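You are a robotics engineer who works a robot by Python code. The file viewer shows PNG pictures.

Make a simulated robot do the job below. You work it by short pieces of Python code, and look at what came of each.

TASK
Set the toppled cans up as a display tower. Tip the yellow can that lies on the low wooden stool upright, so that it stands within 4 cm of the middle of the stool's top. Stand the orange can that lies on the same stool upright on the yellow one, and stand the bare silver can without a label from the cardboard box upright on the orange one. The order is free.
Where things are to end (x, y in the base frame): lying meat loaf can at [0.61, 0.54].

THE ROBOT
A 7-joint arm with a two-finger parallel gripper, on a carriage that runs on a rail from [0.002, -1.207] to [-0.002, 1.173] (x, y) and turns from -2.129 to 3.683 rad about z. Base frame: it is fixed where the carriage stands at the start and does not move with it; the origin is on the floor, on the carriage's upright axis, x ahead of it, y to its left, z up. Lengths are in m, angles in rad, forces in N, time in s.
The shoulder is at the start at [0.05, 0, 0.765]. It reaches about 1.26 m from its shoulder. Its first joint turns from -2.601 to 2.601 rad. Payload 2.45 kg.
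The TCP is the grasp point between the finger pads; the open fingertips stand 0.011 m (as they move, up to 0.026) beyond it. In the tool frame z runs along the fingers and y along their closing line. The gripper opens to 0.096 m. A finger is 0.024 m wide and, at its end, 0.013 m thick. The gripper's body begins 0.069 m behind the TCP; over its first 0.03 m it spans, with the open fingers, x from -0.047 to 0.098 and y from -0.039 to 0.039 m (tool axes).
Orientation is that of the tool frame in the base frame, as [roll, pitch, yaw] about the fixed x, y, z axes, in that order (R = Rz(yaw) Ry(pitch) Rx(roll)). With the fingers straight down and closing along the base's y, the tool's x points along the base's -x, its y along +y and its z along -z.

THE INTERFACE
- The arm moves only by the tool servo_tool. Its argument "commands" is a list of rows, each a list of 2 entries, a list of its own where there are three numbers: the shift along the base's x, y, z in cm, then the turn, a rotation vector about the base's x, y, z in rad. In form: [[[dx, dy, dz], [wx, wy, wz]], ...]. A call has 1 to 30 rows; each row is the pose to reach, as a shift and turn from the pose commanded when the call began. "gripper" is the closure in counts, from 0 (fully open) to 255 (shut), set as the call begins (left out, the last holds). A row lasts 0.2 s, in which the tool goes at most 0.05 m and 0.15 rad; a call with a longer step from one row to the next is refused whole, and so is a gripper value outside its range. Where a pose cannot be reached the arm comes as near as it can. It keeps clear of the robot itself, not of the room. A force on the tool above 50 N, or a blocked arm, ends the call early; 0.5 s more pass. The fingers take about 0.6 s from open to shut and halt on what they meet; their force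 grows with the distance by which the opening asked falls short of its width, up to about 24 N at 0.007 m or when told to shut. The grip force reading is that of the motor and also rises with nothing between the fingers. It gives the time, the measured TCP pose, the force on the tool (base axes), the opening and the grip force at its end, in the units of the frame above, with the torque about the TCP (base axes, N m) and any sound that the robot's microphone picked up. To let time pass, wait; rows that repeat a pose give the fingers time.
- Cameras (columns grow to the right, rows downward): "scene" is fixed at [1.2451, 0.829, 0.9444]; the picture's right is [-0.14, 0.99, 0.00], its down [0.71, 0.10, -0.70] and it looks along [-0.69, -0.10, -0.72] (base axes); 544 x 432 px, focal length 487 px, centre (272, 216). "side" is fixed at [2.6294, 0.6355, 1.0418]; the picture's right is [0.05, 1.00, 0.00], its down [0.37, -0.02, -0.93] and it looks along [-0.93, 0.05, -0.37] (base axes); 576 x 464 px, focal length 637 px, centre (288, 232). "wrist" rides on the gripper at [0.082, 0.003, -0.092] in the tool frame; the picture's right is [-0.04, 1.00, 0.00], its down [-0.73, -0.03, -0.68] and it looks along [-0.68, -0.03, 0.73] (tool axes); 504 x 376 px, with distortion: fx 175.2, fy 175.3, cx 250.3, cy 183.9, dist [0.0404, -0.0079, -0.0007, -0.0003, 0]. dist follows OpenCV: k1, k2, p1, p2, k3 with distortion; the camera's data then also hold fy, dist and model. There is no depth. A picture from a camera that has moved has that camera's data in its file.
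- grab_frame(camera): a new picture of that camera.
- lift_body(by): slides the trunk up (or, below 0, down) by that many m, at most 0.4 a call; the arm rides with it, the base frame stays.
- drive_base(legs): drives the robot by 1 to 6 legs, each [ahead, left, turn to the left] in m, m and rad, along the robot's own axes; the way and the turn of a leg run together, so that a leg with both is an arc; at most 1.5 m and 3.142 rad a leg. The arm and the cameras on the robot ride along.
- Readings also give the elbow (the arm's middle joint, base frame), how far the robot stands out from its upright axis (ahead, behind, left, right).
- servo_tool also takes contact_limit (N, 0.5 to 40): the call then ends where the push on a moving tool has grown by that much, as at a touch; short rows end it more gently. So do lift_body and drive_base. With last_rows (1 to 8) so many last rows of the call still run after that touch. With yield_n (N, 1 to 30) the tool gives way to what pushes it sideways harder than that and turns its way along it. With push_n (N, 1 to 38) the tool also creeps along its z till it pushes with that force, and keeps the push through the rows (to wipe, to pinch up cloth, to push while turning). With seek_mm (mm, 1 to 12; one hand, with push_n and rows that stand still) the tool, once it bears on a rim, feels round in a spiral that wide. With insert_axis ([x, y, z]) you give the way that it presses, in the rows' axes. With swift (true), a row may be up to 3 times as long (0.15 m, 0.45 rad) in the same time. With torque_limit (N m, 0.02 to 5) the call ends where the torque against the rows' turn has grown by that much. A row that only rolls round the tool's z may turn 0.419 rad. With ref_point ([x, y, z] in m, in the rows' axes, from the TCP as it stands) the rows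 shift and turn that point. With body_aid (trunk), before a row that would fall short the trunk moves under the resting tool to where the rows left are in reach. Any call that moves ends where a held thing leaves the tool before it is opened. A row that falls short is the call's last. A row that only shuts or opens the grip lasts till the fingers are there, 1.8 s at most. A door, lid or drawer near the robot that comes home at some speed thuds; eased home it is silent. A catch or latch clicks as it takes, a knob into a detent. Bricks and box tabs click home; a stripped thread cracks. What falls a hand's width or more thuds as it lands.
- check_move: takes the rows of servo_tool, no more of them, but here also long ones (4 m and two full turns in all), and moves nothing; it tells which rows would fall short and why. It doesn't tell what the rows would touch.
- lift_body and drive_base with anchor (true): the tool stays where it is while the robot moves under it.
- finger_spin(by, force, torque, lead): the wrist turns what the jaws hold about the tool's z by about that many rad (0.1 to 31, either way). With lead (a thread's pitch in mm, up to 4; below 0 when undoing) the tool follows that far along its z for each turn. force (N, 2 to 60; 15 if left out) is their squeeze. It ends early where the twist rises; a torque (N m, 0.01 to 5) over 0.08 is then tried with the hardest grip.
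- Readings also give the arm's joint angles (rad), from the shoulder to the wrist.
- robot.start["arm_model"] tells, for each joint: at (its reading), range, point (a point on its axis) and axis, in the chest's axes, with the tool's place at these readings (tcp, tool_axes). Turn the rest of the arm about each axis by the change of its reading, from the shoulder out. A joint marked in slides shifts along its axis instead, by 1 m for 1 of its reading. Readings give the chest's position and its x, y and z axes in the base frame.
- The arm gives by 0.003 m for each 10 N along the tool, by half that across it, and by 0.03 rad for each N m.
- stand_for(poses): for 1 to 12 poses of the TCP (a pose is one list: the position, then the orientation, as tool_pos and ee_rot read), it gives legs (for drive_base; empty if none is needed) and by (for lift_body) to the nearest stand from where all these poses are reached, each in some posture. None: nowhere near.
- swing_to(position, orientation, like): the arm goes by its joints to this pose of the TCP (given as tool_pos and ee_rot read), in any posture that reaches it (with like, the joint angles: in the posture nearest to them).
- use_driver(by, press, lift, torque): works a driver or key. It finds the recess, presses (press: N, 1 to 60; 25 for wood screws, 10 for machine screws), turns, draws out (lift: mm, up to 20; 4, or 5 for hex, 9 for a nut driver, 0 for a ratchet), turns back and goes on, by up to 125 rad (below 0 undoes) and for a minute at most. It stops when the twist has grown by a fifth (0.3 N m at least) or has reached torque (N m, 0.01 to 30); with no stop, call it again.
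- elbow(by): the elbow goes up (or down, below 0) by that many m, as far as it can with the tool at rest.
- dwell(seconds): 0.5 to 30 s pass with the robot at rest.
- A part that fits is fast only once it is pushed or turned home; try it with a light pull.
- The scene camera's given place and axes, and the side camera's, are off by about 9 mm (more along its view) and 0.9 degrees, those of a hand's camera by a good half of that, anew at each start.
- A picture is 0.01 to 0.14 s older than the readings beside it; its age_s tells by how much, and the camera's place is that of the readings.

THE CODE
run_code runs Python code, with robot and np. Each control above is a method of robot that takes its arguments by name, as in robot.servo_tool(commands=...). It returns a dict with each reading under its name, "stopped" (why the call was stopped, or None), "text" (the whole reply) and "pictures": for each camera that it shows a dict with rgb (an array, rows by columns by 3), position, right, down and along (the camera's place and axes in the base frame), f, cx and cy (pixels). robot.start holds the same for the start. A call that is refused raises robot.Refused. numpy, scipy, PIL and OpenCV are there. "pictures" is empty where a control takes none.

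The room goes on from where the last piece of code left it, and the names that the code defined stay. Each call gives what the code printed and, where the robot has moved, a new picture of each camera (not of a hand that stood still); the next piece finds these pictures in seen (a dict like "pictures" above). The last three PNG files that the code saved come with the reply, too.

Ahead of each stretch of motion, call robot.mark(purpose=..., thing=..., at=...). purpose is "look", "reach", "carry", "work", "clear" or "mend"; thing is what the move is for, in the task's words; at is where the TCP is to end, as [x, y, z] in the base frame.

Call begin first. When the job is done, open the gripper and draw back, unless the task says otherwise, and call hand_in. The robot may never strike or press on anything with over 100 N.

Request:
begin()

```text
The code runs in /workdir/runs/start0.
time: 0.0
tool_pos: [0.1758, 0.5404, 0.4031]
ee_rot: [-3.141, -0.001, 3.141]
force: [0.0, 0.7, -0.6]
torque: [-0.01, -0.03, -0.02]
width: 0.0959
grip_force: 0.1
joint angles: [-1.342, 1.316, 0.058, 0.058, 0.0, -1.316, 1.342]
elbow: [0.1525, 0.4448, 0.6446]
trunk travel left (down, up): [-0.27, 0.44]
robot x, y, heading: [0.0011, 0.0005, -0.001]
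stands out: [0.223, 0.267, 1.383, 1.417]
chest position: [0.0012, 0.0001, 0.7645]
chest axes: [[1.0, 0.0, 0.0], [0.0, 1.0, 0.0], [0.0, 0.0, 1.0]]
at 0 s; pictures: scene, wrist, side
```

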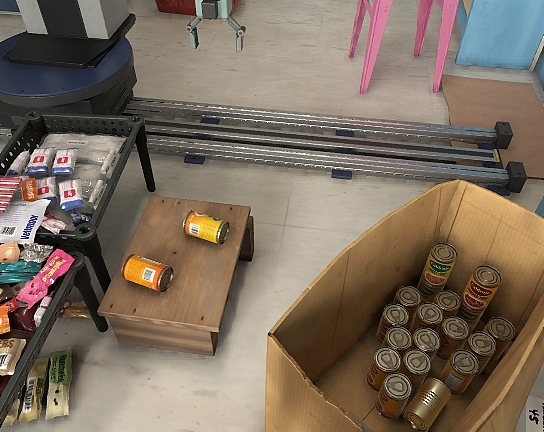

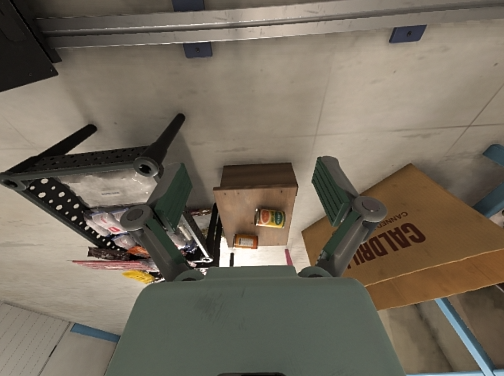

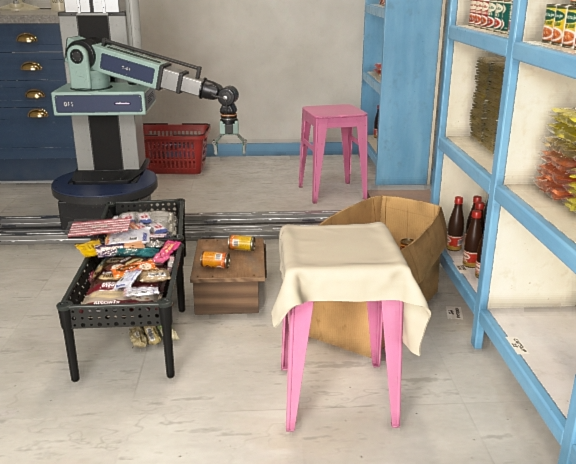

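```python
import json
from PIL import Image
s=robot.start
print(s.keys())
print(s['arm_model'])
for k,p in s['pictures'].items():
    print(k,{a:b for a,b in p.items() if a!='rgb'})
def crop(p,box,scale,name):
    im=Image.fromarray(np.asarray(p['rgb']).astype(np.uint8)).crop(box)
    im=im.resize((im.width*scale,im.height*scale),Image.BICUBIC); im.save(name)
crop(s['pictures']['scene'],(90,180,270,370),5,'a.png')
crop(s['pictures']['scene'],(340,220,544,432),5,'b.png')
crop(s['pictures']['side'],(170,180,460,370),4,'c.png')
```

```text
dict_keys(['stopped', 'text', 'time', 'tool_pos', 'ee_rot', 'force', 'torque', 'width', 'grip_force', 'joint angles', 'elbow', 'trunk travel left (down, up)', 'robot x, y, heading', 'stands out', 'chest position', 'chest axes', 'pictures', 'arm_model'])
{'at': [-1.34233, 1.31545, 0.05672, 0.05672, 0.0, -1.31545, 1.34233], 'range': [[-2.56563, 2.56563], [0.66323, 2.40855], [0.0, 0.29671], [0.0, 0.29671], [-2.86234, 2.86234], [-2.00713, 2.00713], [-3.00197, 3.00197]], 'point': [[0.05, 0.0, -0.13], [0.05, 0.0, 0.0], [0.1369, 0.3739, -0.1002], [0.1538, 0.4462, -0.1196], [0.1538, 0.4462, -0.1196], [0.1757, 0.5405, -0.1448], [0.1757, 0.5405, -0.2098]], 'axis': [[0.0, 0.0, -1.0], [0.974, -0.2265, 0.0], [0.2191, 0.9424, -0.2525], [0.2191, 0.9424, -0.2525], [0.2191, 0.9424, -0.2525], [0.974, -0.2265, 0.0], [0.0, 0.0001, -1.0]], 'slides': [False, False, True, True, False, False, False], 'tcp': [0.1757, 0.5405, -0.3614], 'tool_axes': [[-1.0, -0.0001, 0.0], [-0.0001, 1.0, 0.0001], [0.0, 0.0001, -1.0]]}
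scene {'position': array([1.2451, 0.829 , 0.9444]), 'right': array([-0.1409,  0.99  ,  0.    ]), 'down': array([ 0.7114,  0.1013, -0.6955]), 'along': array([-0.6885, -0.098 , -0.7186]), 'f': 487.2, 'cx': 272.0, 'cy': 216.0, 'age_s': 0.084}
wrist {'position': array([0.0953, 0.5445, 0.495 ]), 'right': array([4.000e-02, 9.992e-01, 4.000e-04]), 'down': array([ 0.7333, -0.0296,  0.6793]), 'along': array([ 0.6788, -0.0269, -0.7338]), 'f': 175.2, 'cx': 250.3, 'cy': 183.9, 'fy': 175.3, 'dist': array([ 0.0404, -0.0079, -0.0007, -0.0003,  0.    ]), 'model': 'radial', 'age_s': 0.03}
side {'position': array([2.6294, 0.6355, 1.0418]), 'right': array([0.0518, 0.9987, 0.    ]), 'down': array([ 0.3685, -0.0191, -0.9294]), 'along': array([-0.9282,  0.0482, -0.369 ]), 'f': 637.4, 'cx': 288.0, 'cy': 232.0, 'age_s': 0.122}
at 0 s; pictures: a.png, b.png, c.png
```

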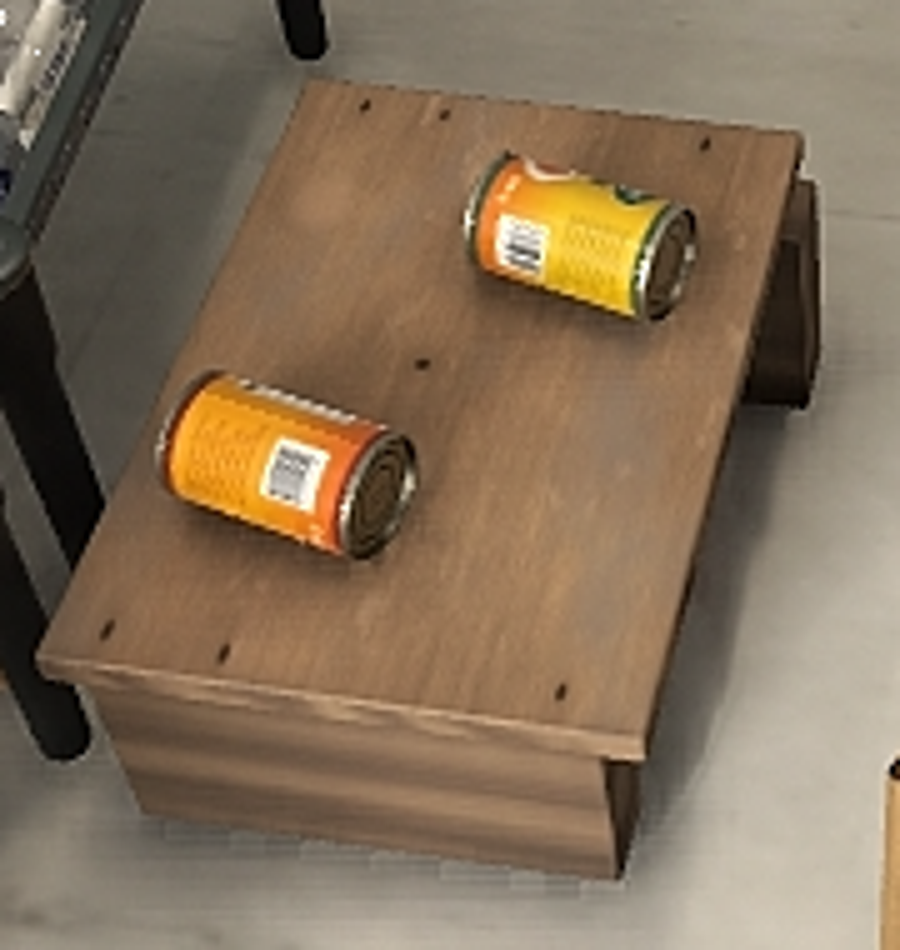

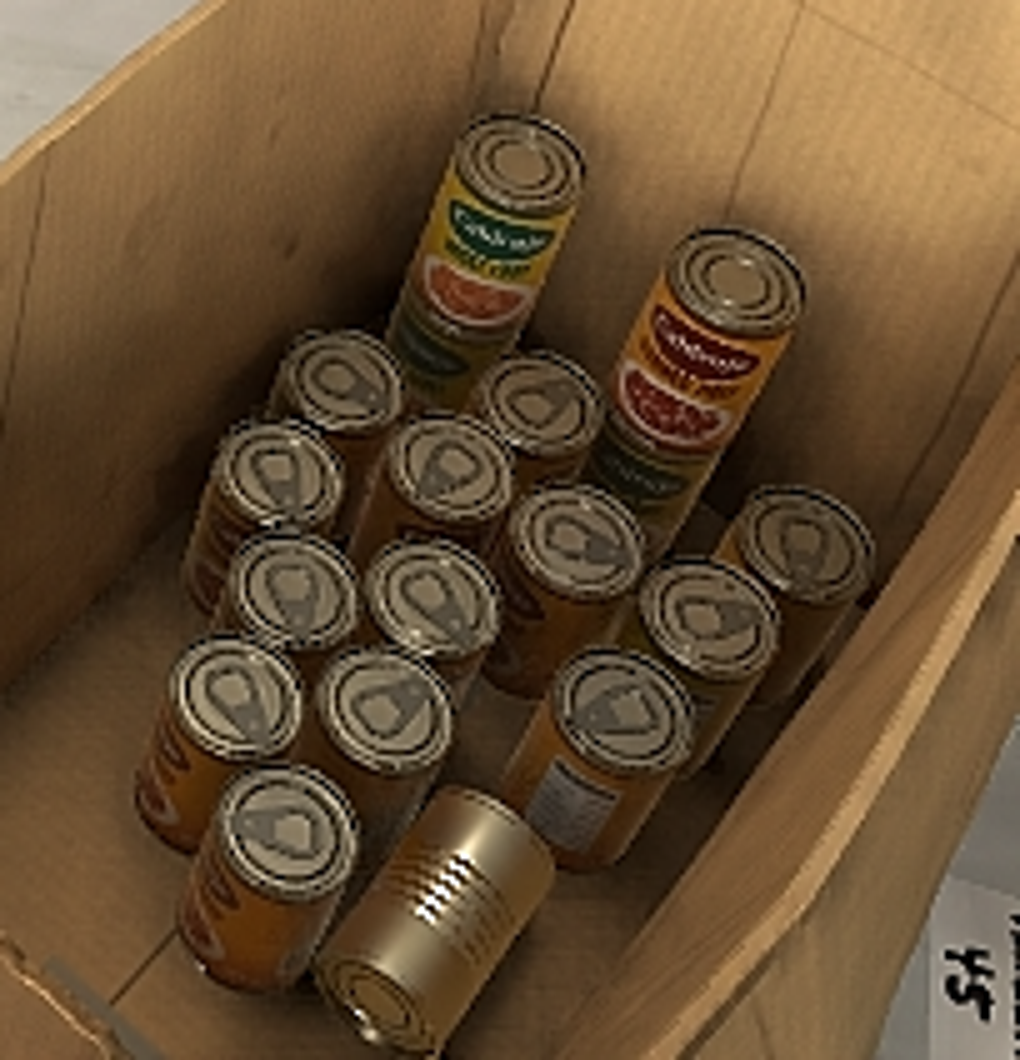

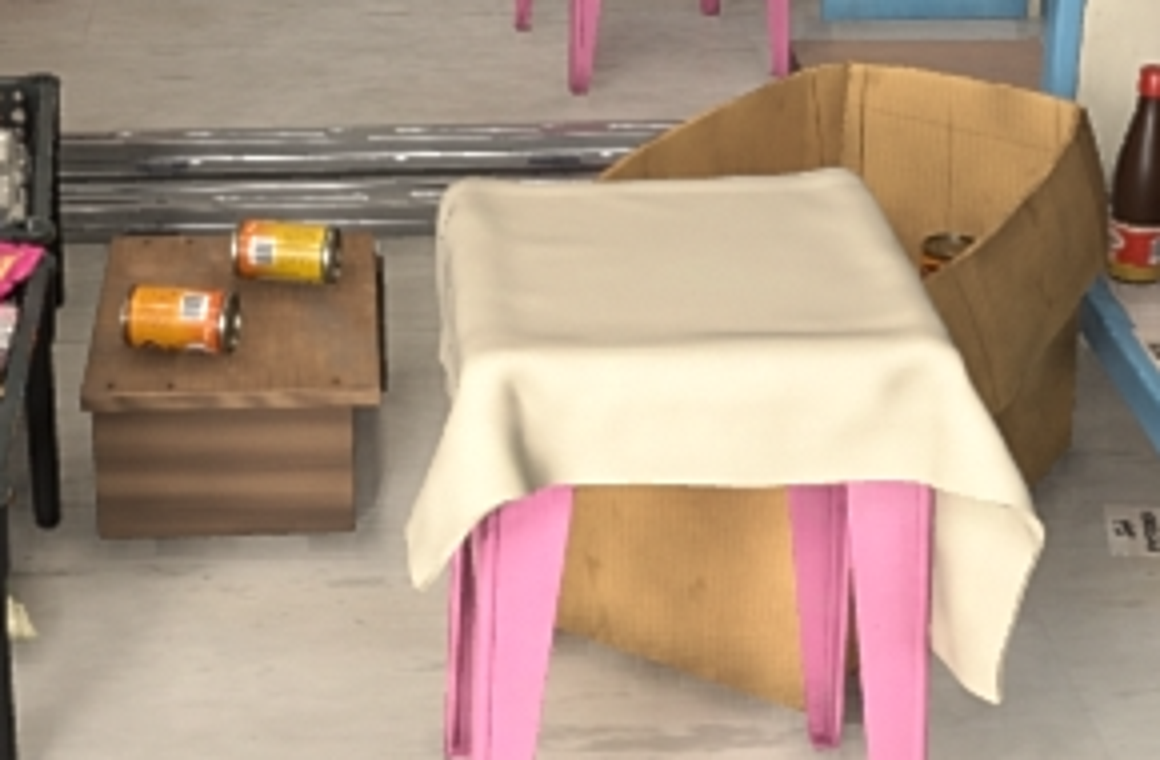

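```python
import cv2
from scipy.spatial.transform import Rotation as Rot
from scipy.optimize import least_squares
P0=s['pictures']
def Rc(p): return np.array([p['right'],p['down'],p['along']],float)
def Kc(p): return np.array([[p['f'],0,p['cx']],[0,p.get('fy',p['f']),p['cy']],[0,0,1]],float)
def ray(p,u,v):
    d=np.array(p.get('dist',np.zeros(5)),float)
    x=cv2.undistortPoints(np.array([[[u,v]]],float),Kc(p),d)[0,0]
    r=Rc(p).T@np.array([x[0],x[1],1.]); return np.array(p['position'],float), r/np.linalg.norm(r)
def proj(p,X):
    X=np.atleast_2d(np.array(X,float)); Xc=(X-np.array(p['position']))@Rc(p).T
    d=np.array(p.get('dist',np.zeros(5)),float)
    return cv2.projectPoints(Xc,np.zeros(3),np.zeros(3),Kc(p),d)[0][:,0,:]
def onz(p,u,v,z):
    o,r=ray(p,u,v); return o+r*(z-o[2])/r[2]
def tri(obs):
    A=np.zeros((3,3));b=np.zeros(3);rs=[]
    for p,u,v in obs:
        o,r=ray(p,u,v);M=np.eye(3)-np.outer(r,r);A+=M;b+=M@o;rs.append((o,M))
    X=np.linalg.solve(A,b); return X,[round(float(np.linalg.norm(M@(X-o))),4) for o,M in rs]
np.set_printoptions(precision=4,suppress=True)
sc,sd,wr=P0['scene'],P0['side'],P0['wrist']
A=lambda x,y:(sc,90+x/5-.5,180+y/5-.5)
C=lambda x,y:(sd,170+x/4-.5,180+y/4-.5)
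for n,a,c in [('far-left',(308,78),(112,238)),('far-right',(803,133),(376,236)),('near-right',(645,740),(379,393)),('near-left',(38,655),(82,397)),('yellow',(580,237),(287,251)),('orange',(288,463),(181,319))]:
    print(n,tri([A(*a),C(*c)]))
crop(wr,(200,150,320,270),8,'a.png')
crop(sd,(40,0,300,240),4,'b.png')
crop(sc,(160,0,290,70),7,'c.png')
```

```text
far-left (array([0.4538, 0.4216, 0.1521]), [0.0065, 0.0065])
far-right (array([0.4617, 0.6623, 0.1544]), [0.0046, 0.0046])
near-right (array([0.7819, 0.6589, 0.1497]), [0.0039, 0.0039])
near-left (array([0.7778, 0.421 , 0.1494]), [0.0036, 0.0036])
yellow (array([0.5648, 0.5839, 0.1832]), [0.0055, 0.0055])
orange (array([0.6958, 0.4977, 0.1787]), [0.0048, 0.0048])
at 0 s; pictures: a.png, b.png, c.png
```

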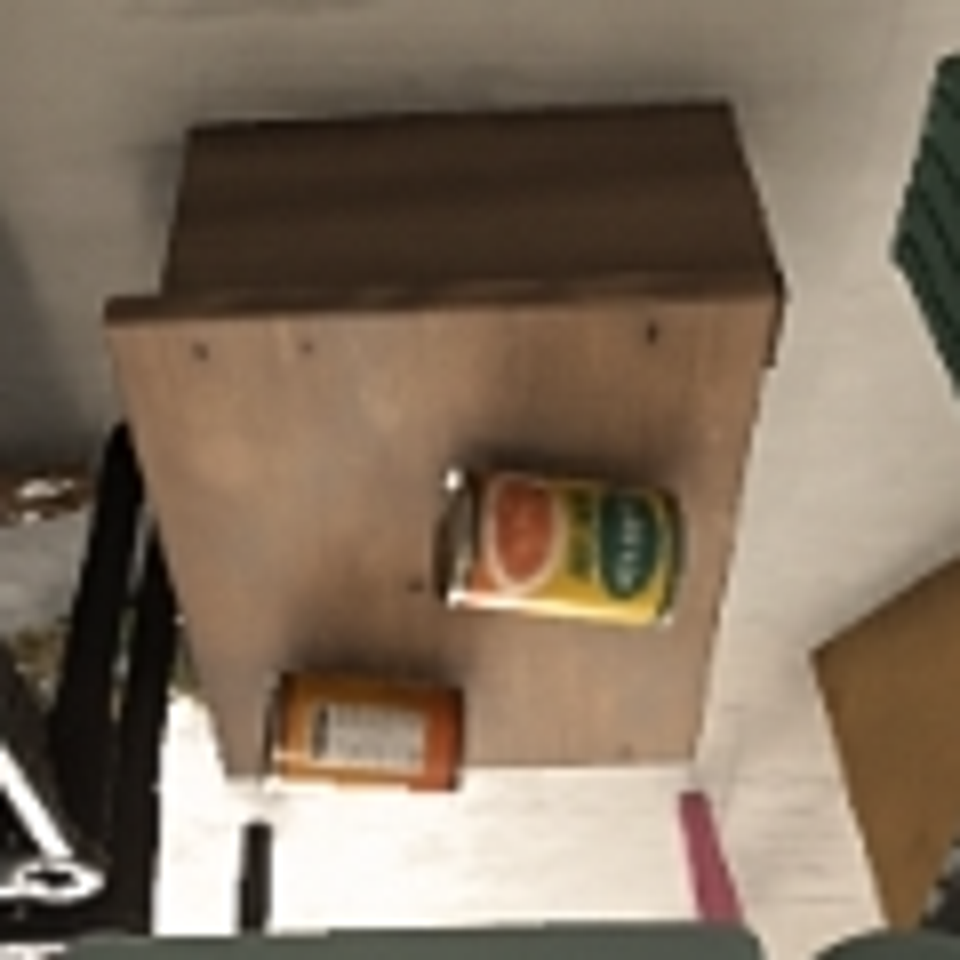

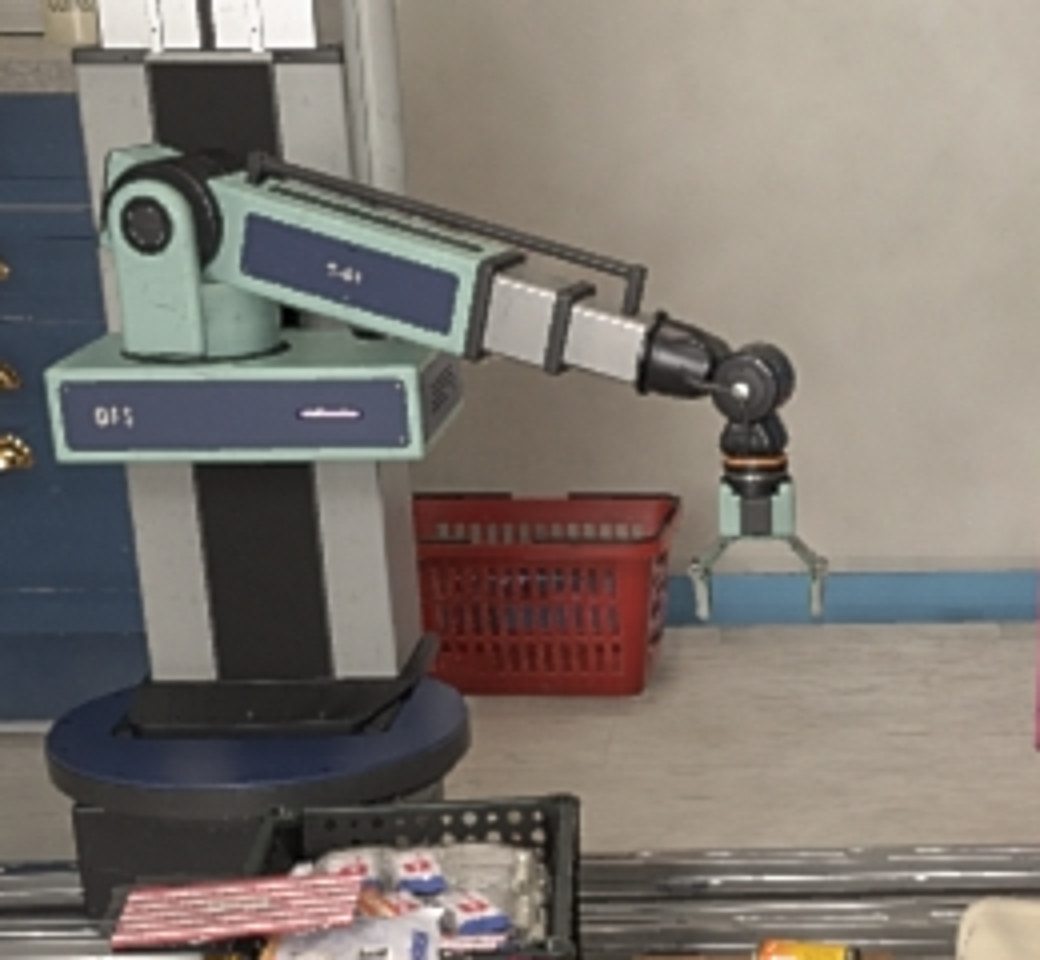

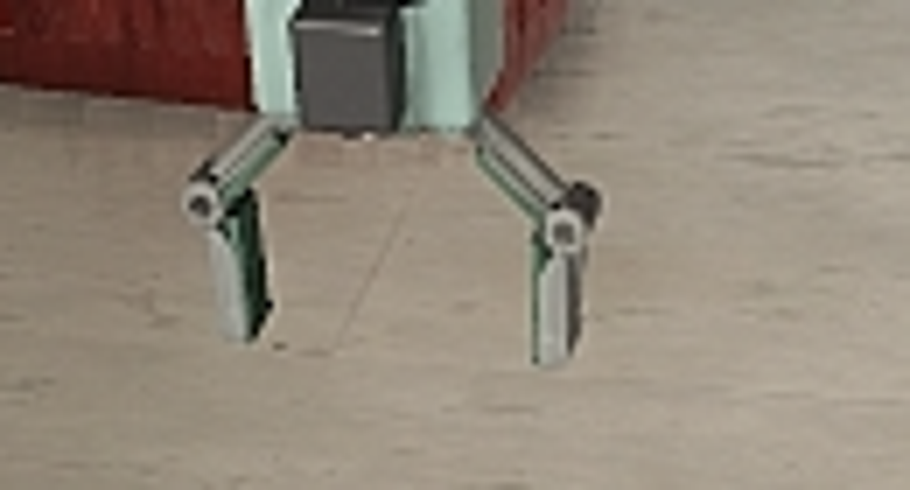

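```python
crop(wr,(0,0,504,376),3,'a.png')
crop(sc,(0,0,544,432),3,'b.png')
crop(sd,(0,150,480,440),3,'c.png')
```

```text
at 0 s; pictures: a.png, b.png, c.png
```

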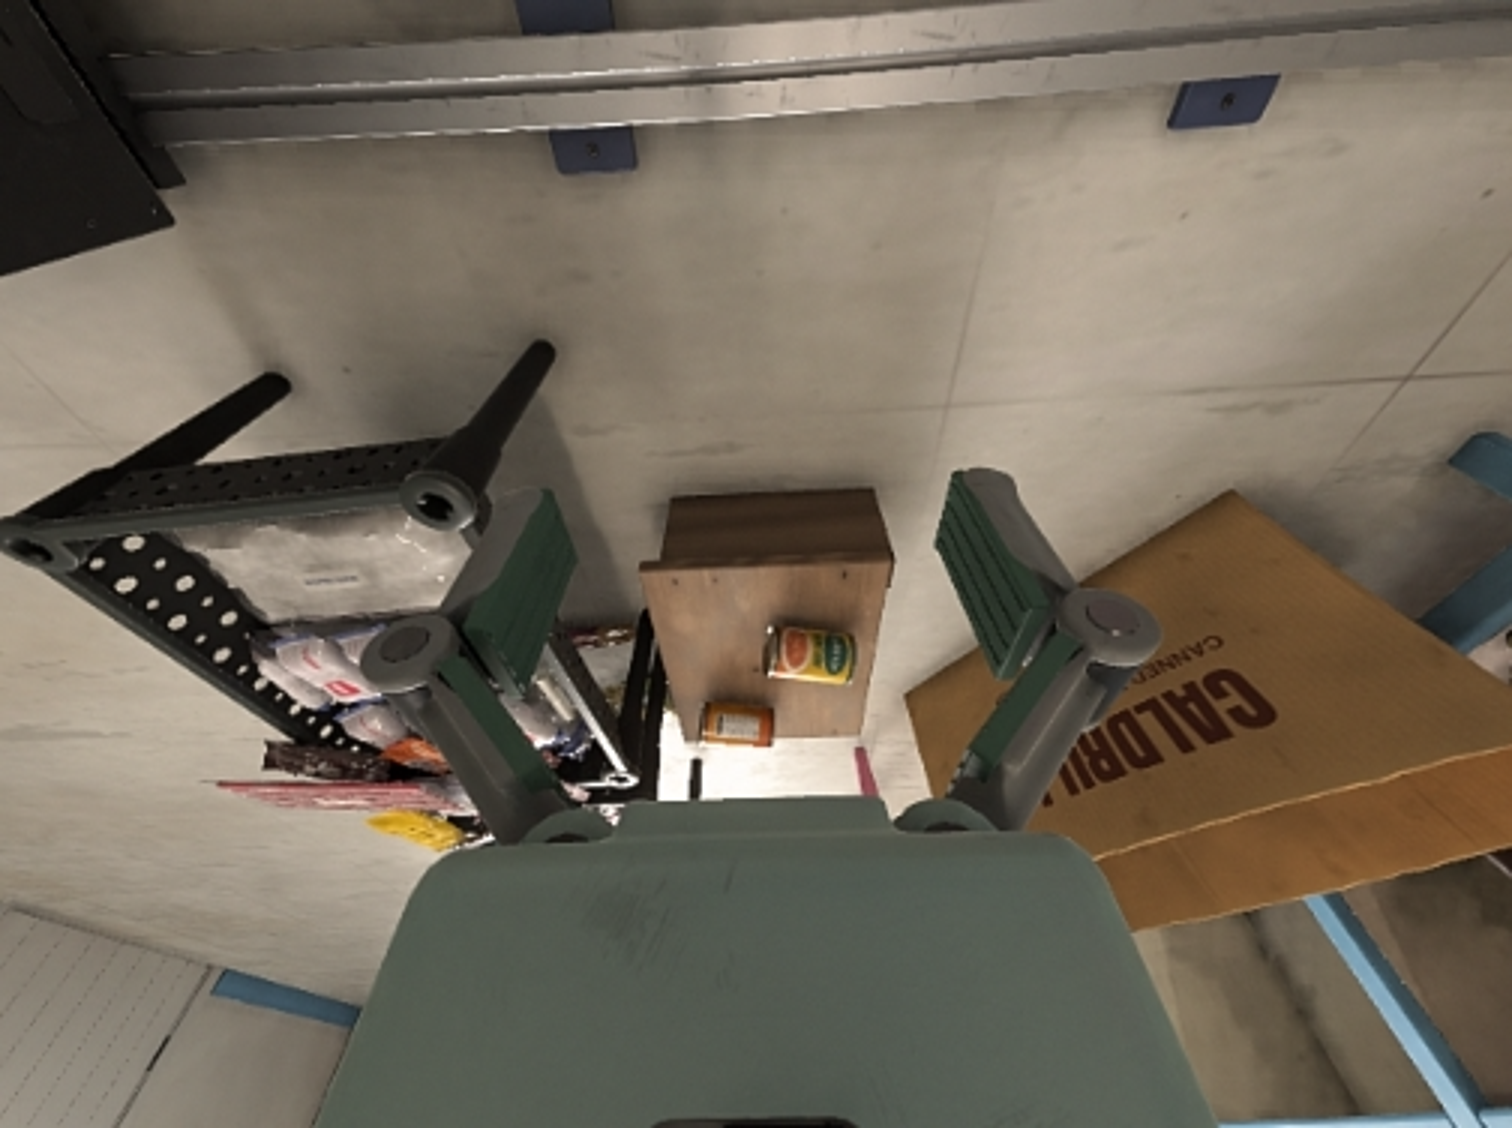

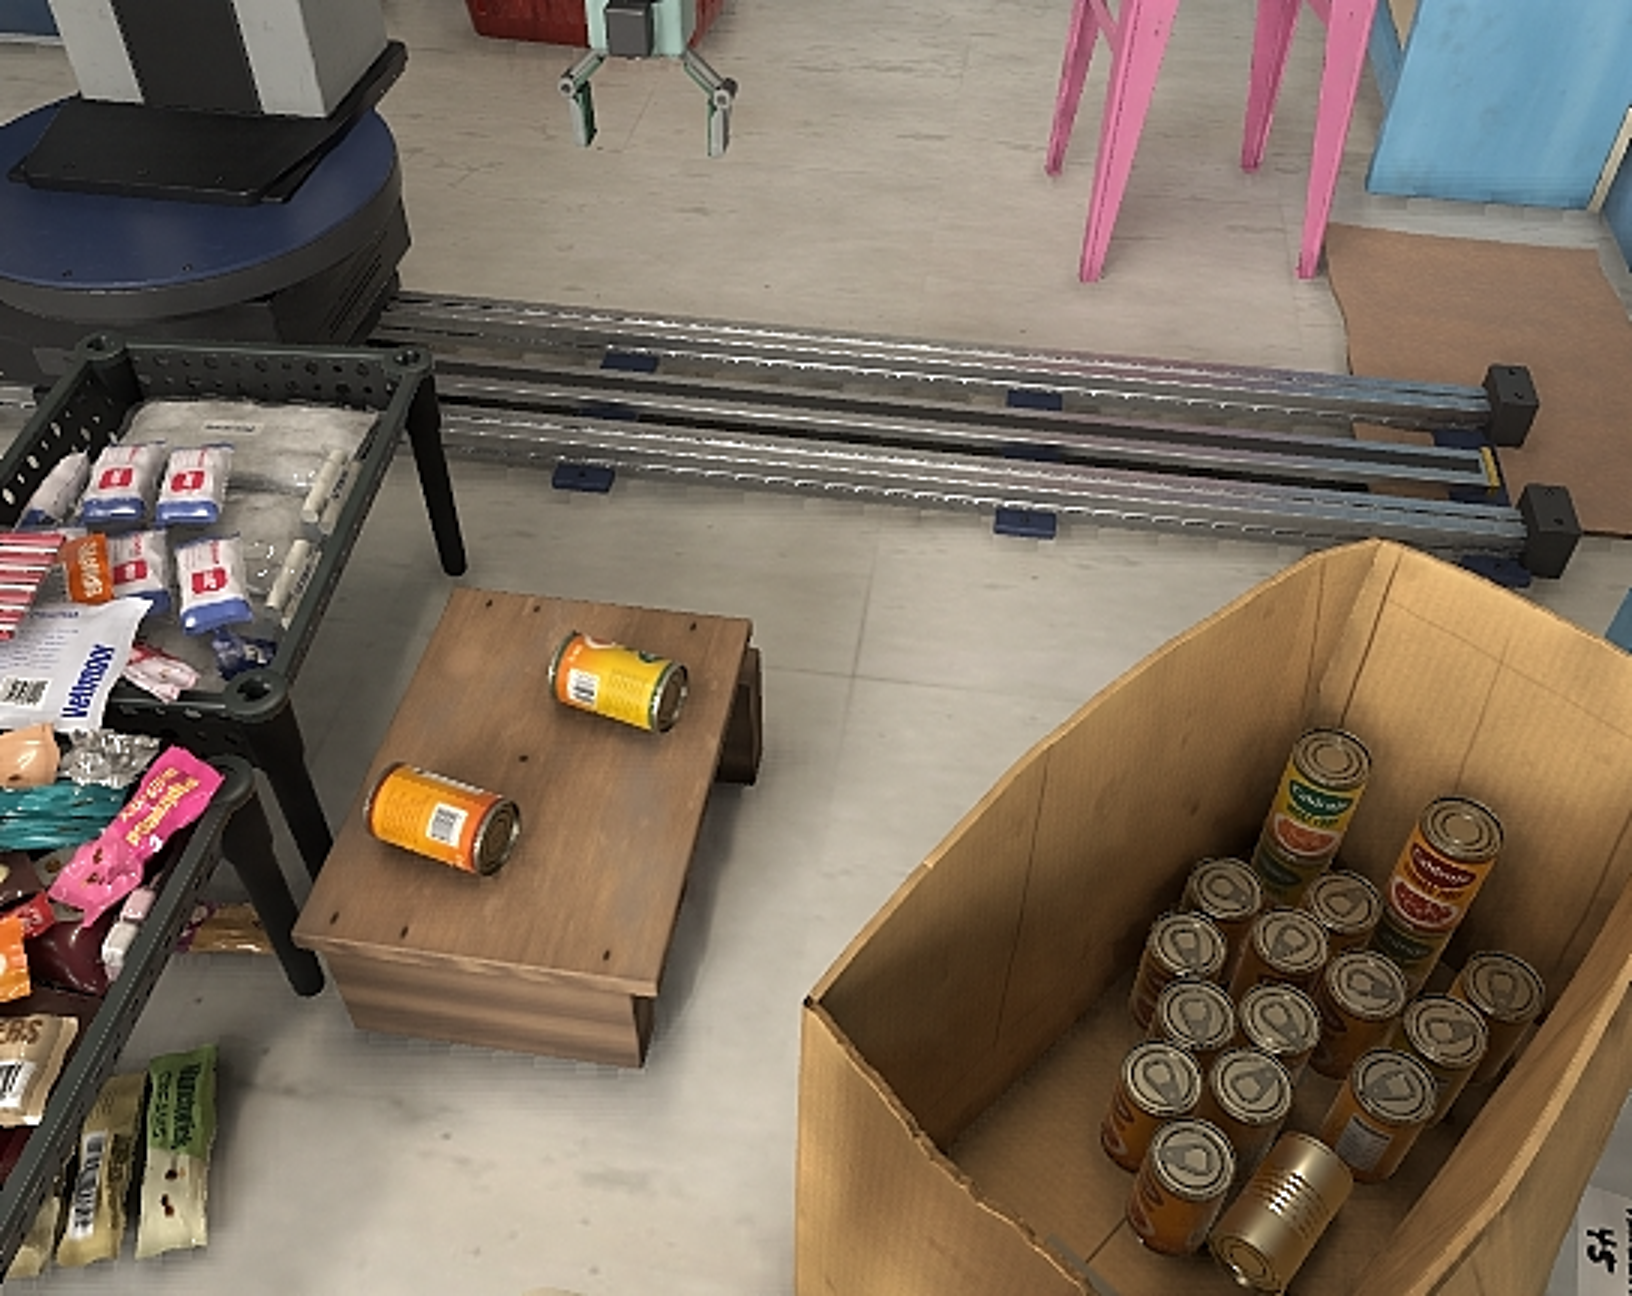

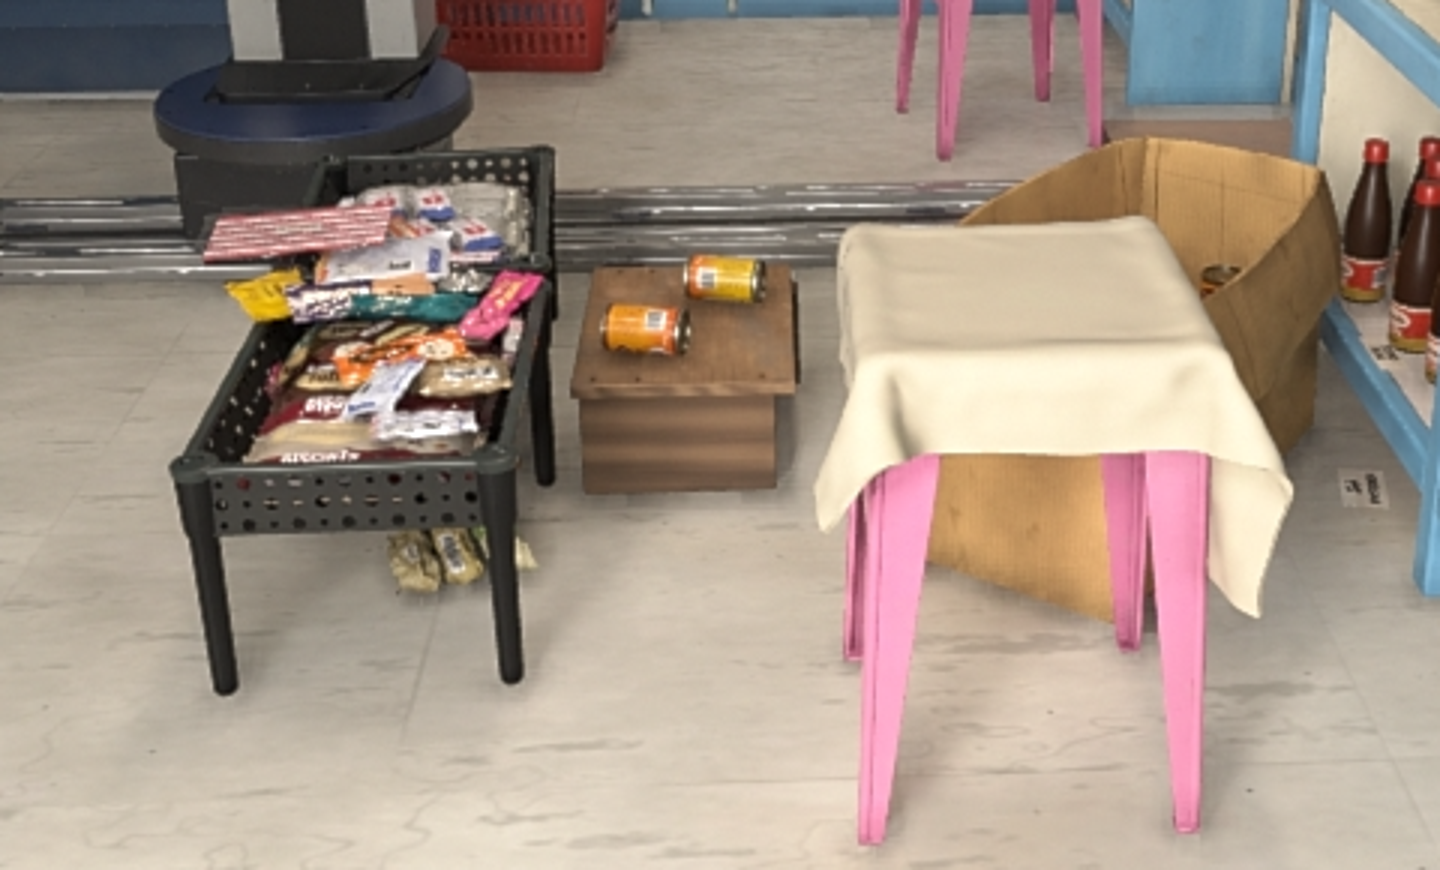

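```python
for k in P0: P0[k]['cam']=k
def mk(p,x0,y0,sc_): return lambda x,y:(p,x0+x/sc_-.5,y0+y/sc_-.5)
A=mk(sc,90,180,5);C=mk(sd,170,180,4);W8=mk(wr,200,150,8);W3=mk(wr,0,0,3);S3=mk(sc,0,0,3);D3=mk(sd,0,150,3);D4=mk(sd,40,0,4);S7=mk(sc,160,0,7);B5=mk(sc,340,220,5)
pts={
'fl':dict(o=[A(308,78),C(112,238),W8(107,324)],z='stool'),
'fr':dict(o=[A(803,133),C(376,236),W8(778,292)],z='stool'),
'nr':dict(o=[A(645,740),C(379,393),W8(693,763)],z='stool'),
'nl':dict(o=[A(38,655),C(82,397),W8(226,777)],z='stool'),
'n1':dict(o=[A(365,106),W8(200,351)],z='stool'),
'n2':dict(o=[A(444,115),W8(307,347)],z='stool'),
'n3':dict(o=[A(705,145),W8(652,331)],z='stool'),
'n4':dict(o=[A(422,364),W8(416,586)],z='stool'),
'n5':dict(o=[A(561,692),W8(627,750),C(336,381)],z='stool'),
'n6':dict(o=[A(107,630),C(111,386)],z='stool'),
'n7':dict(o=[A(224,653),C(171,386)],z='stool'),
'tile':dict(o=[S3(853,677),W3(948,406)],z=0.0),
'rk1':dict(o=[S3(408,358),W3(436,503),D3(541,150)]),
'rk2':dict(o=[S3(101,344),W3(28,545)]),
'rk3':dict(o=[S3(255,690),W3(620,779),D3(540,261)]),
'pl1':dict(o=[S3(584,473),W3(592,151)]),
'pl2':dict(o=[S3(1025,518),W3(1228,101)]),
'leg1':dict(o=[S3(1090,280),D3(945,159)],z=0.0),
'leg2':dict(o=[S3(1053,175),D3(903,112)],z=0.0),
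'leg3':dict(o=[S3(1250,170),D3(1043,100)],z=0.0),
'shelf':dict(o=[S3(1369,190),D3(1128,104)],z=0.0),
'sb':dict(o=[A(618,880),C(353,531)],z=0.0),
'sb2':dict(o=[A(143,812),C(98,538)],z=0.0),
'boxc':dict(o=[S3(1380,540),D3(1146,139)]),
'tipL':dict(o=[S7(243,335),D4(703,617)],X=[0.1758,0.5404-0.054,0.4031-0.011]),
'tipR':dict(o=[S7(556,358),D4(817,613)],X=[0.1758,0.5404+0.054,0.4031-0.011]),
}
corr={k:np.zeros(6) for k in P0}
def fix(p,c=None):
    c=corr[p['cam']] if c is None else c
    R=Rc(p); q=dict(p); q['position']=np.array(p['position'])+R.T@c[:3]
    R2=Rot.from_rotvec(c[3:]).as_matrix()@R
    q['right'],q['down'],q['along']=R2; return q
def BA(pts,verbose=True):
    names=list(pts); cams=['scene','side','wrist']
    x0=np.concatenate([np.zeros(18),[0.15]]+[tri(pts[n]['o'])[0] if len(pts[n]['o'])>1 else pts[n]['X'] for n in names])
    def res(x,show=False):
        r=[];cs={k:x[6*i:6*i+6] for i,k in enumerate(cams)}
        for k in cams:
            f=0.55 if k=='wrist' else 1
            r+=list(cs[k]/(f*np.array([.005,.005,.008,.009,.009,.009])))
        cache={}
        for i,n in enumerate(names):
            X=x[19+3*i:22+3*i];e=[]
            for p,u,v in pts[n]['o']:
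                if id(p) not in cache: cache[id(p)]=fix(p,cs[p['cam']])
                e+=list(proj(cache[id(p)],X)[0]-[u,v])
            r+=list(np.array(e)/pts[n].get('s',0.5))
            z=pts[n].get('z')
            if z is not None: r.append((X[2]-(x[18] if z=='stool' else z))/0.0015)
            if 'X' in pts[n]: r+=list((X-pts[n]['X'])/pts[n].get('sx',0.003))
            if show: print(n,X,np.round(e,1))
        return np.array(r)
    o=least_squares(res,x0,loss='soft_l1',x_scale=0.01)
    if verbose: res(o.x,True)
    for i,k in enumerate(cams): corr[k]=o.x[6*i:6*i+6]
    print(corr,'stool z',o.x[18])
    return {n:o.x[19+3*i:22+3*i] for i,n in enumerate(names)},o.x[18]
XS,zs=BA(pts)
```

```text
fl [0.4394 0.4216 0.139 ] [ 0.2  0.2  0.2 -0.  -0.4  0. ]
fr [0.4382 0.6628 0.1377] [ 0.1  0.1 -0.6 -0.6  0.1  0.1]
nr [0.7694 0.662  0.1377] [-0.2  0.1  0.3 -0.8  0.1 -0. ]
nl [0.7686 0.4221 0.1382] [-0.1  0.  -0.  -0.3  0.1 -0. ]
n1 [0.4541 0.4542 0.1394] [-0.   0.1 -0.  -0.1]
n2 [0.4543 0.4931 0.1394] [ 0.1  0.1 -0.1 -0.1]
n3 [0.454  0.6188 0.1388] [ 0.  -0.  -0.1  0. ]
n4 [0.6046 0.5268 0.1394] [-0.   0.1  0.  -0.2]
n5 [0.754  0.6263 0.1388] [ 0.1 -0.1 -0.2  0.1 -0.   0.1]
n6 [0.7538 0.4444 0.1389] [-0.  -0.   0.   0.1]
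n7 [0.757 0.493 0.139] [-0.  -0.1  0.1  0.2]
tile [ 0.3565  0.7354 -0.0003] [ 0.1 -0.1 -0.1  0.1]
rk1 [0.2777 0.3453 0.2394] [ 0.2  0.2 -0.1  0.  -0.2 -0.1]
rk2 [0.2982 0.0832 0.2395] [ 0.  0. -0.  0.]
rk3 [0.6549 0.3758 0.2395] [ 0.2  0.1  0.2 -0.  -2.3 -0.3]
pl1 [0.1345 0.4308 0.0161] [-0.6 -0.1  0.3 -0.1]
pl2 [0.1329 0.8739 0.0137] [-0.1  0.1  0.1  0. ]
leg1 [-0.3383  0.9301  0.    ] [-0. -0.  0.  0.]
leg2 [-0.5925  0.8774  0.0001] [ 0.2  0.  -0.3  0. ]
leg3 [-0.649   1.1365  0.    ] [ 0.  -0.  -0.   0.1]
shelf [-0.6186  1.2873  0.    ] [-0.2 -0.   0.3  0. ]
sb [0.7558 0.6376 0.0004] [ 0.1 -0.1 -0.1  0.2]
sb2 [ 0.7554  0.4275 -0.    ] [-0.2 -0.1  0.3  0.1]
boxc [0.4674 1.0934 0.3051] [-0.1 -0.   0.2 -0. ]
tipL [0.1766 0.4851 0.3907] [-0.1 -0.3  0.4  0.3]
tipR [0.1772 0.5948 0.3917] [ 0.1 -0.3 -0.2  0.7]
{'scene': array([ 0.0018,  0.0012,  0.004 , -0.0073,  0.001 ,  0.0099]), 'wrist': array([-0.    , -0.0008, -0.0063, -0.0031,  0.0005, -0.0101]), 'side': array([ 0.0003, -0.0029, -0.0016,  0.0056, -0.0028, -0.0001])} stool z 0.1387767063593867
at 0 s; pictures: none, as the robot has not moved
```

```python
def F(o): return (fix(o[0]),o[1],o[2])
def cylpts(c,a,r,h,n=48):
    a=np.array(a,float);a/=np.linalg.norm(a)
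    e1=np.cross(a,[0.01,0.02,1]) if abs(a[2])<.9 else np.cross(a,[1,0,0]);e1/=np.linalg.norm(e1);e2=np.cross(a,e1)
    t=np.linspace(0,2*np.pi,n,endpoint=False)
    ring=r*(np.outer(np.cos(t),e1)+np.outer(np.sin(t),e2))
    return np.array(c)+a*h/2+ring,np.array(c)-a*h/2+ring
def overlay(p,box,k,name,cyls=(),points=()):
    q=fix(p)
    im=np.array(Image.fromarray(np.asarray(p['rgb']).astype(np.uint8)).crop(box).resize(((box[2]-box[0])*k,(box[3]-box[1])*k),Image.BICUBIC))
    T=lambda X:((proj(q,X)+.5-box[:2])*k)
    for cy in cyls:
        for rg in cylpts(*cy):
            for u in T(rg): cv2.circle(im,tuple(int(round(z)) for z in u),1,(0,255,255),-1)
    for X in points:
        cv2.drawMarker(im,tuple(int(round(z)) for z in T(X)[0]),(255,0,255),cv2.MARKER_CROSS,14,1)
    if name: Image.fromarray(im).save(name)
    return im
def hull_res(q,cy,uv):
    a,b=cylpts(*cy,n=90);P=proj(q,np.vstack([a,b])).astype(np.float64)
    from scipy.spatial import ConvexHull
    H=ConvexHull(P); E=H.equations
    return (np.array(uv)@E[:,:2].T+E[:,2]).max(1)
def fit_lying(obs,c0,yaw0,z=None,rh=None):
    def cy(x):
        r,h=(x[4],x[5]) if rh is None else rh
        return ([x[0],x[1],x[2]],[np.cos(x[3]),np.sin(x[3]),0],r,h)
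    def res(x):
        r=[]
        for ob in obs:
            r+=list(hull_res(fix(ob[0][0]),cy(x),[o[1:] for o in ob])/0.4)
        if z is not None: r.append((x[2]-cy(x)[2]-z)/0.001)
        return r
    o=least_squares(res,list(c0)+[yaw0,0.027,0.088],x_scale=0.01,diff_step=1e-5)
    print(o.x,np.degrees(o.x[3]),np.abs(o.fun).max()*.4); return cy(o.x)
Y=fit_lying([[A(*q) for q in [(508,152),(480,175),(464,220),(472,262),(560,293),(648,322),(684,292),(697,240),(688,207),(600,180)]],
 [W8(*q) for q in [(452,466),(436,540),(448,607),(560,617),(660,627),(686,550),(672,487),(560,474)]],
 [C(*q) for q in [(232,250),(245,220),(330,222),(343,253),(330,284),(245,280)]]],[.55,.585,.167],1.5,zs)
O=fit_lying([[A(*q) for q in [(215,371),(178,395),(157,445),(168,487),(260,527),(355,560),(398,532),(418,475),(405,436),(310,402)]],
 [W8(*q) for q in [(285,673),(266,730),(275,786),(370,790),(455,790),(466,735),(458,686),(370,677)]],
 [C(*q) for q in [(121,317),(135,286),(228,288),(242,320),(228,353),(135,349)]]],[.685,.5,.167],1.5,zs)
a=overlay(sc,(110,195,240,300),7,'a.png',[Y,O]);overlay(wr,(220,195,300,260),10,'b.png',[Y,O])
Sv=fit_lying([[B5(*q) for q in [(445,790),(490,793),(535,828),(555,872),(500,960),(440,1050),(380,1048),(335,1015),(316,968),(380,880)]]],[.8,1.06,.03],2.7,0.005,rh=Y[2:])
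overlay(sc,(340,220,544,432),5,'c.png',[Sv])
```

```text
[0.5442 0.5846 0.1655 1.3375 0.0265 0.0873] 76.63595035605886 0.773365126567569
[0.6836 0.4988 0.1649 1.3314 0.0258 0.0878] 76.28098374239916 1.1166598265864138
[0.8083 1.0685 0.0313 2.5432 0.027  0.088 ] 145.71302947748418 1.333053484108632
at 0 s; pictures: a.png, b.png, c.png
```

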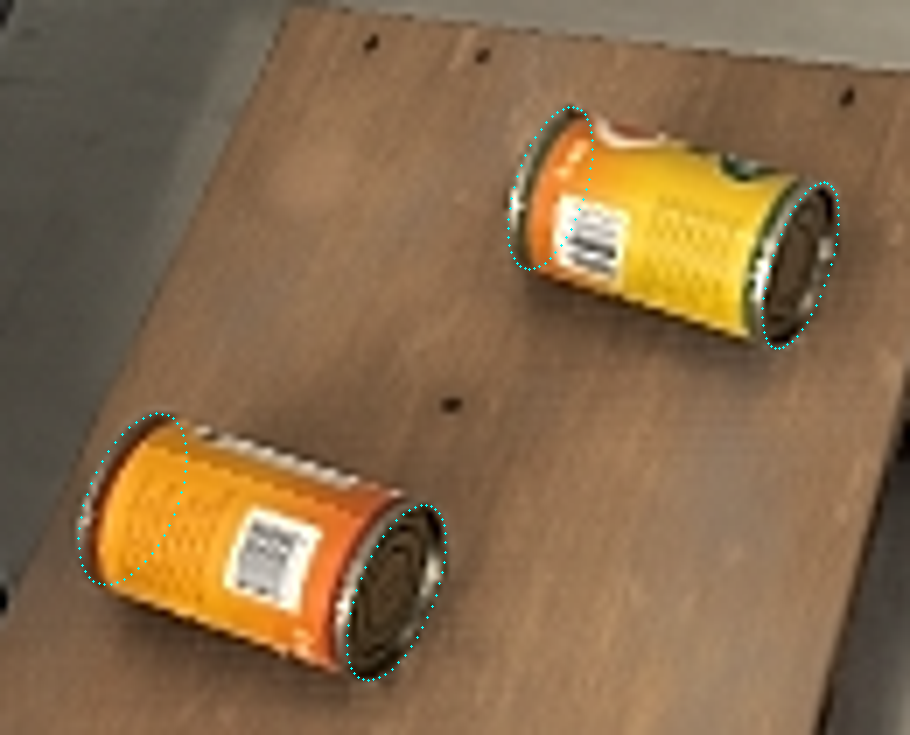

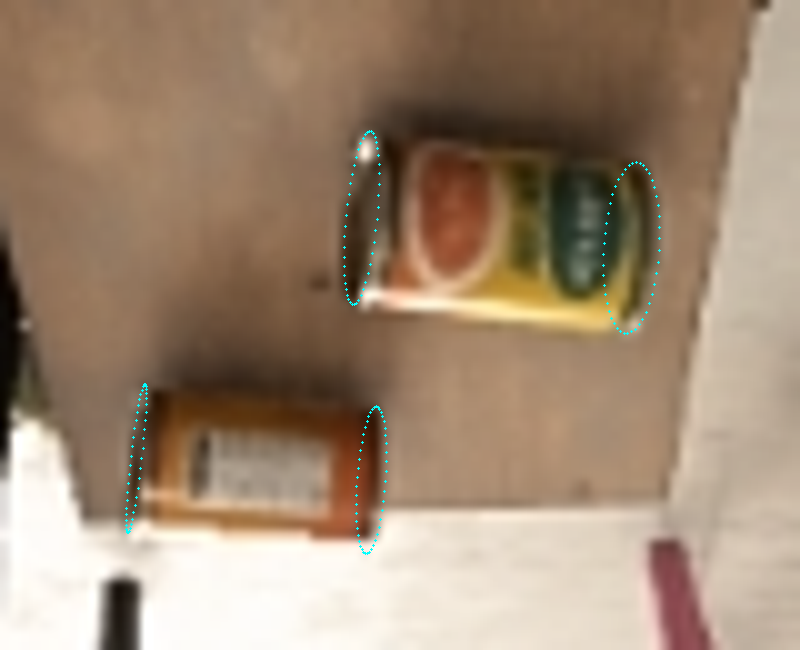

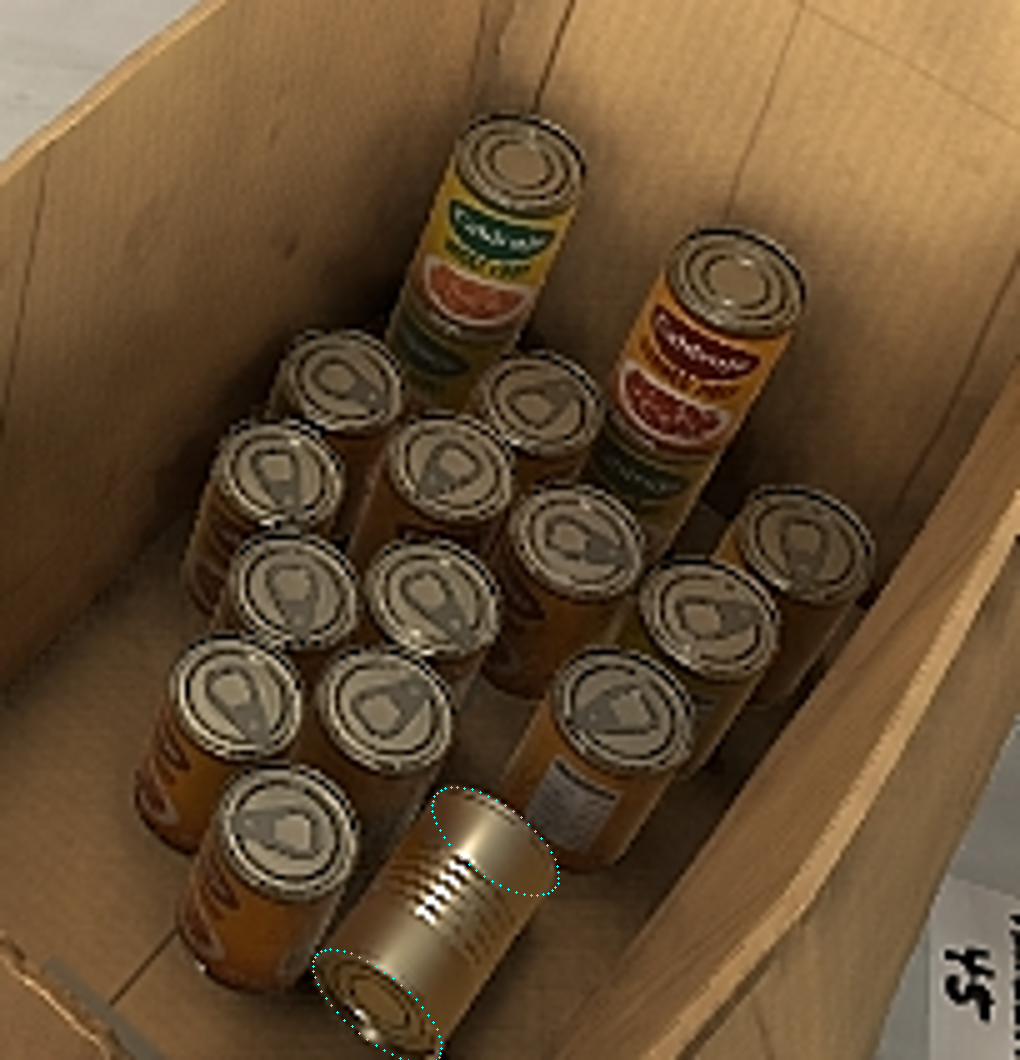

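```python
fr=[robot.grab_frame(camera='scene')['pictures']['scene'] for i in range(4)]
scm=dict(sc); scm['rgb']=np.mean([f['rgb'] for f in fr],0)
tops=[(338,382),(538,403),(278,472),(449,468),(575,541),(803,545),(292,589),(432,597),(709,615),(234,696),(384,709),(623,710),(287,832)]
ST=[]
for t in tops:
    X=onz(*F(B5(*t)),0.093); ST.append(([X[0],X[1],0.049],[0,0,1],0.0265,0.088)); print(t,X)
overlay(scm,(350,330,500,432),8,'a.png',ST[-5:])
crop(scm,(385,360,475,432),12,'b.png')
for n,q in [('farL',(1380,540)),('',(1180,637)),('',(1000,775)),('nearL',(806,1000)),('',(945,1160)),('',(1090,1294)),('far wall',(1630,655)),('right',(1630,960)),('right',(1505,1195)),('right',(1420,1294))]:
    print(n,onz(*F(S3(*q)),0.305))
for q in [(950,1150),(1130,972),(1370,1280),(1440,1170)]:
    print('floor',onz(*F(S3(*q)),0.005))
for q in [(1231,490),(906,695)]: print('outer floor',onz(*F(W3(*q)),0))
for q in [(930,560),(1110,620),(1312,425)]: print('outer floor side',onz(*F(D3(*q)),0))
for q in [(1322,168),(1280,235),(1205,298)]: print('rim side',onz(*F(D3(*q)),0.305))
for q in [(870,843),(1187,832),(852,660),(1128,650)]: print('pink legs',onz(*F(D3(*q)),0))
```

```text
(338, 382) [0.608  1.0279 0.093 ]
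(538, 403) [0.606  1.1103 0.093 ]
(278, 472) [0.657  1.0018 0.093 ]
(449, 468) [0.6443 1.071  0.093 ]
(575, 541) [0.6716 1.1183 0.093 ]
(803, 545) [0.6596 1.2082 0.093 ]
(292, 589) [0.7107 1.0058 0.093 ]
(432, 597) [0.706 1.06  0.093]
(709, 615) [0.6976 1.1663 0.093 ]
(234, 696) [0.7606 0.9826 0.093 ]
(384, 709) [0.7574 1.0386 0.093 ]
(623, 710) [0.744  1.1281 0.093 ]
(287, 832) [0.8123 1.0009 0.093 ]
farL [0.4674 1.0935 0.305 ]
 [0.5798 0.9607 0.305 ]
 [0.707  0.8578 0.305 ]
nearL [0.8656 0.7721 0.305 ]
 [0.9374 0.8471 0.305 ]
 [0.9875 0.9135 0.305 ]
far wall [0.553  1.2322 0.305 ]
right [0.7793 1.1809 0.305 ]
right [0.9157 1.0964 0.305 ]
right [0.9662 1.0527 0.305 ]
floor [0.7857 0.8577 0.005 ]
floor [0.6278 0.9773 0.005 ]
floor [0.8315 1.1275 0.005 ]
floor [0.7501 1.1819 0.005 ]
outer floor [ 0.4813  1.0775 -0.    ]
outer floor [ 0.8925  0.7728 -0.    ]
outer floor side [0.9141 0.7976 0.    ]
outer floor side [1.0356 0.9651 0.    ]
outer floor side [0.6341 1.277  0.    ]
rim side [0.5812 1.2758 0.305 ]
rim side [0.7861 1.1738 0.305 ]
rim side [0.9465 1.0586 0.305 ]
pink legs [1.3539 0.7102 0.    ]
pink legs [1.3541 0.9741 0.    ]
pink legs [1.0907 0.7079 0.    ]
pink legs [1.088  0.9734 0.    ]
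at 0 s; pictures: a.png, b.png
```

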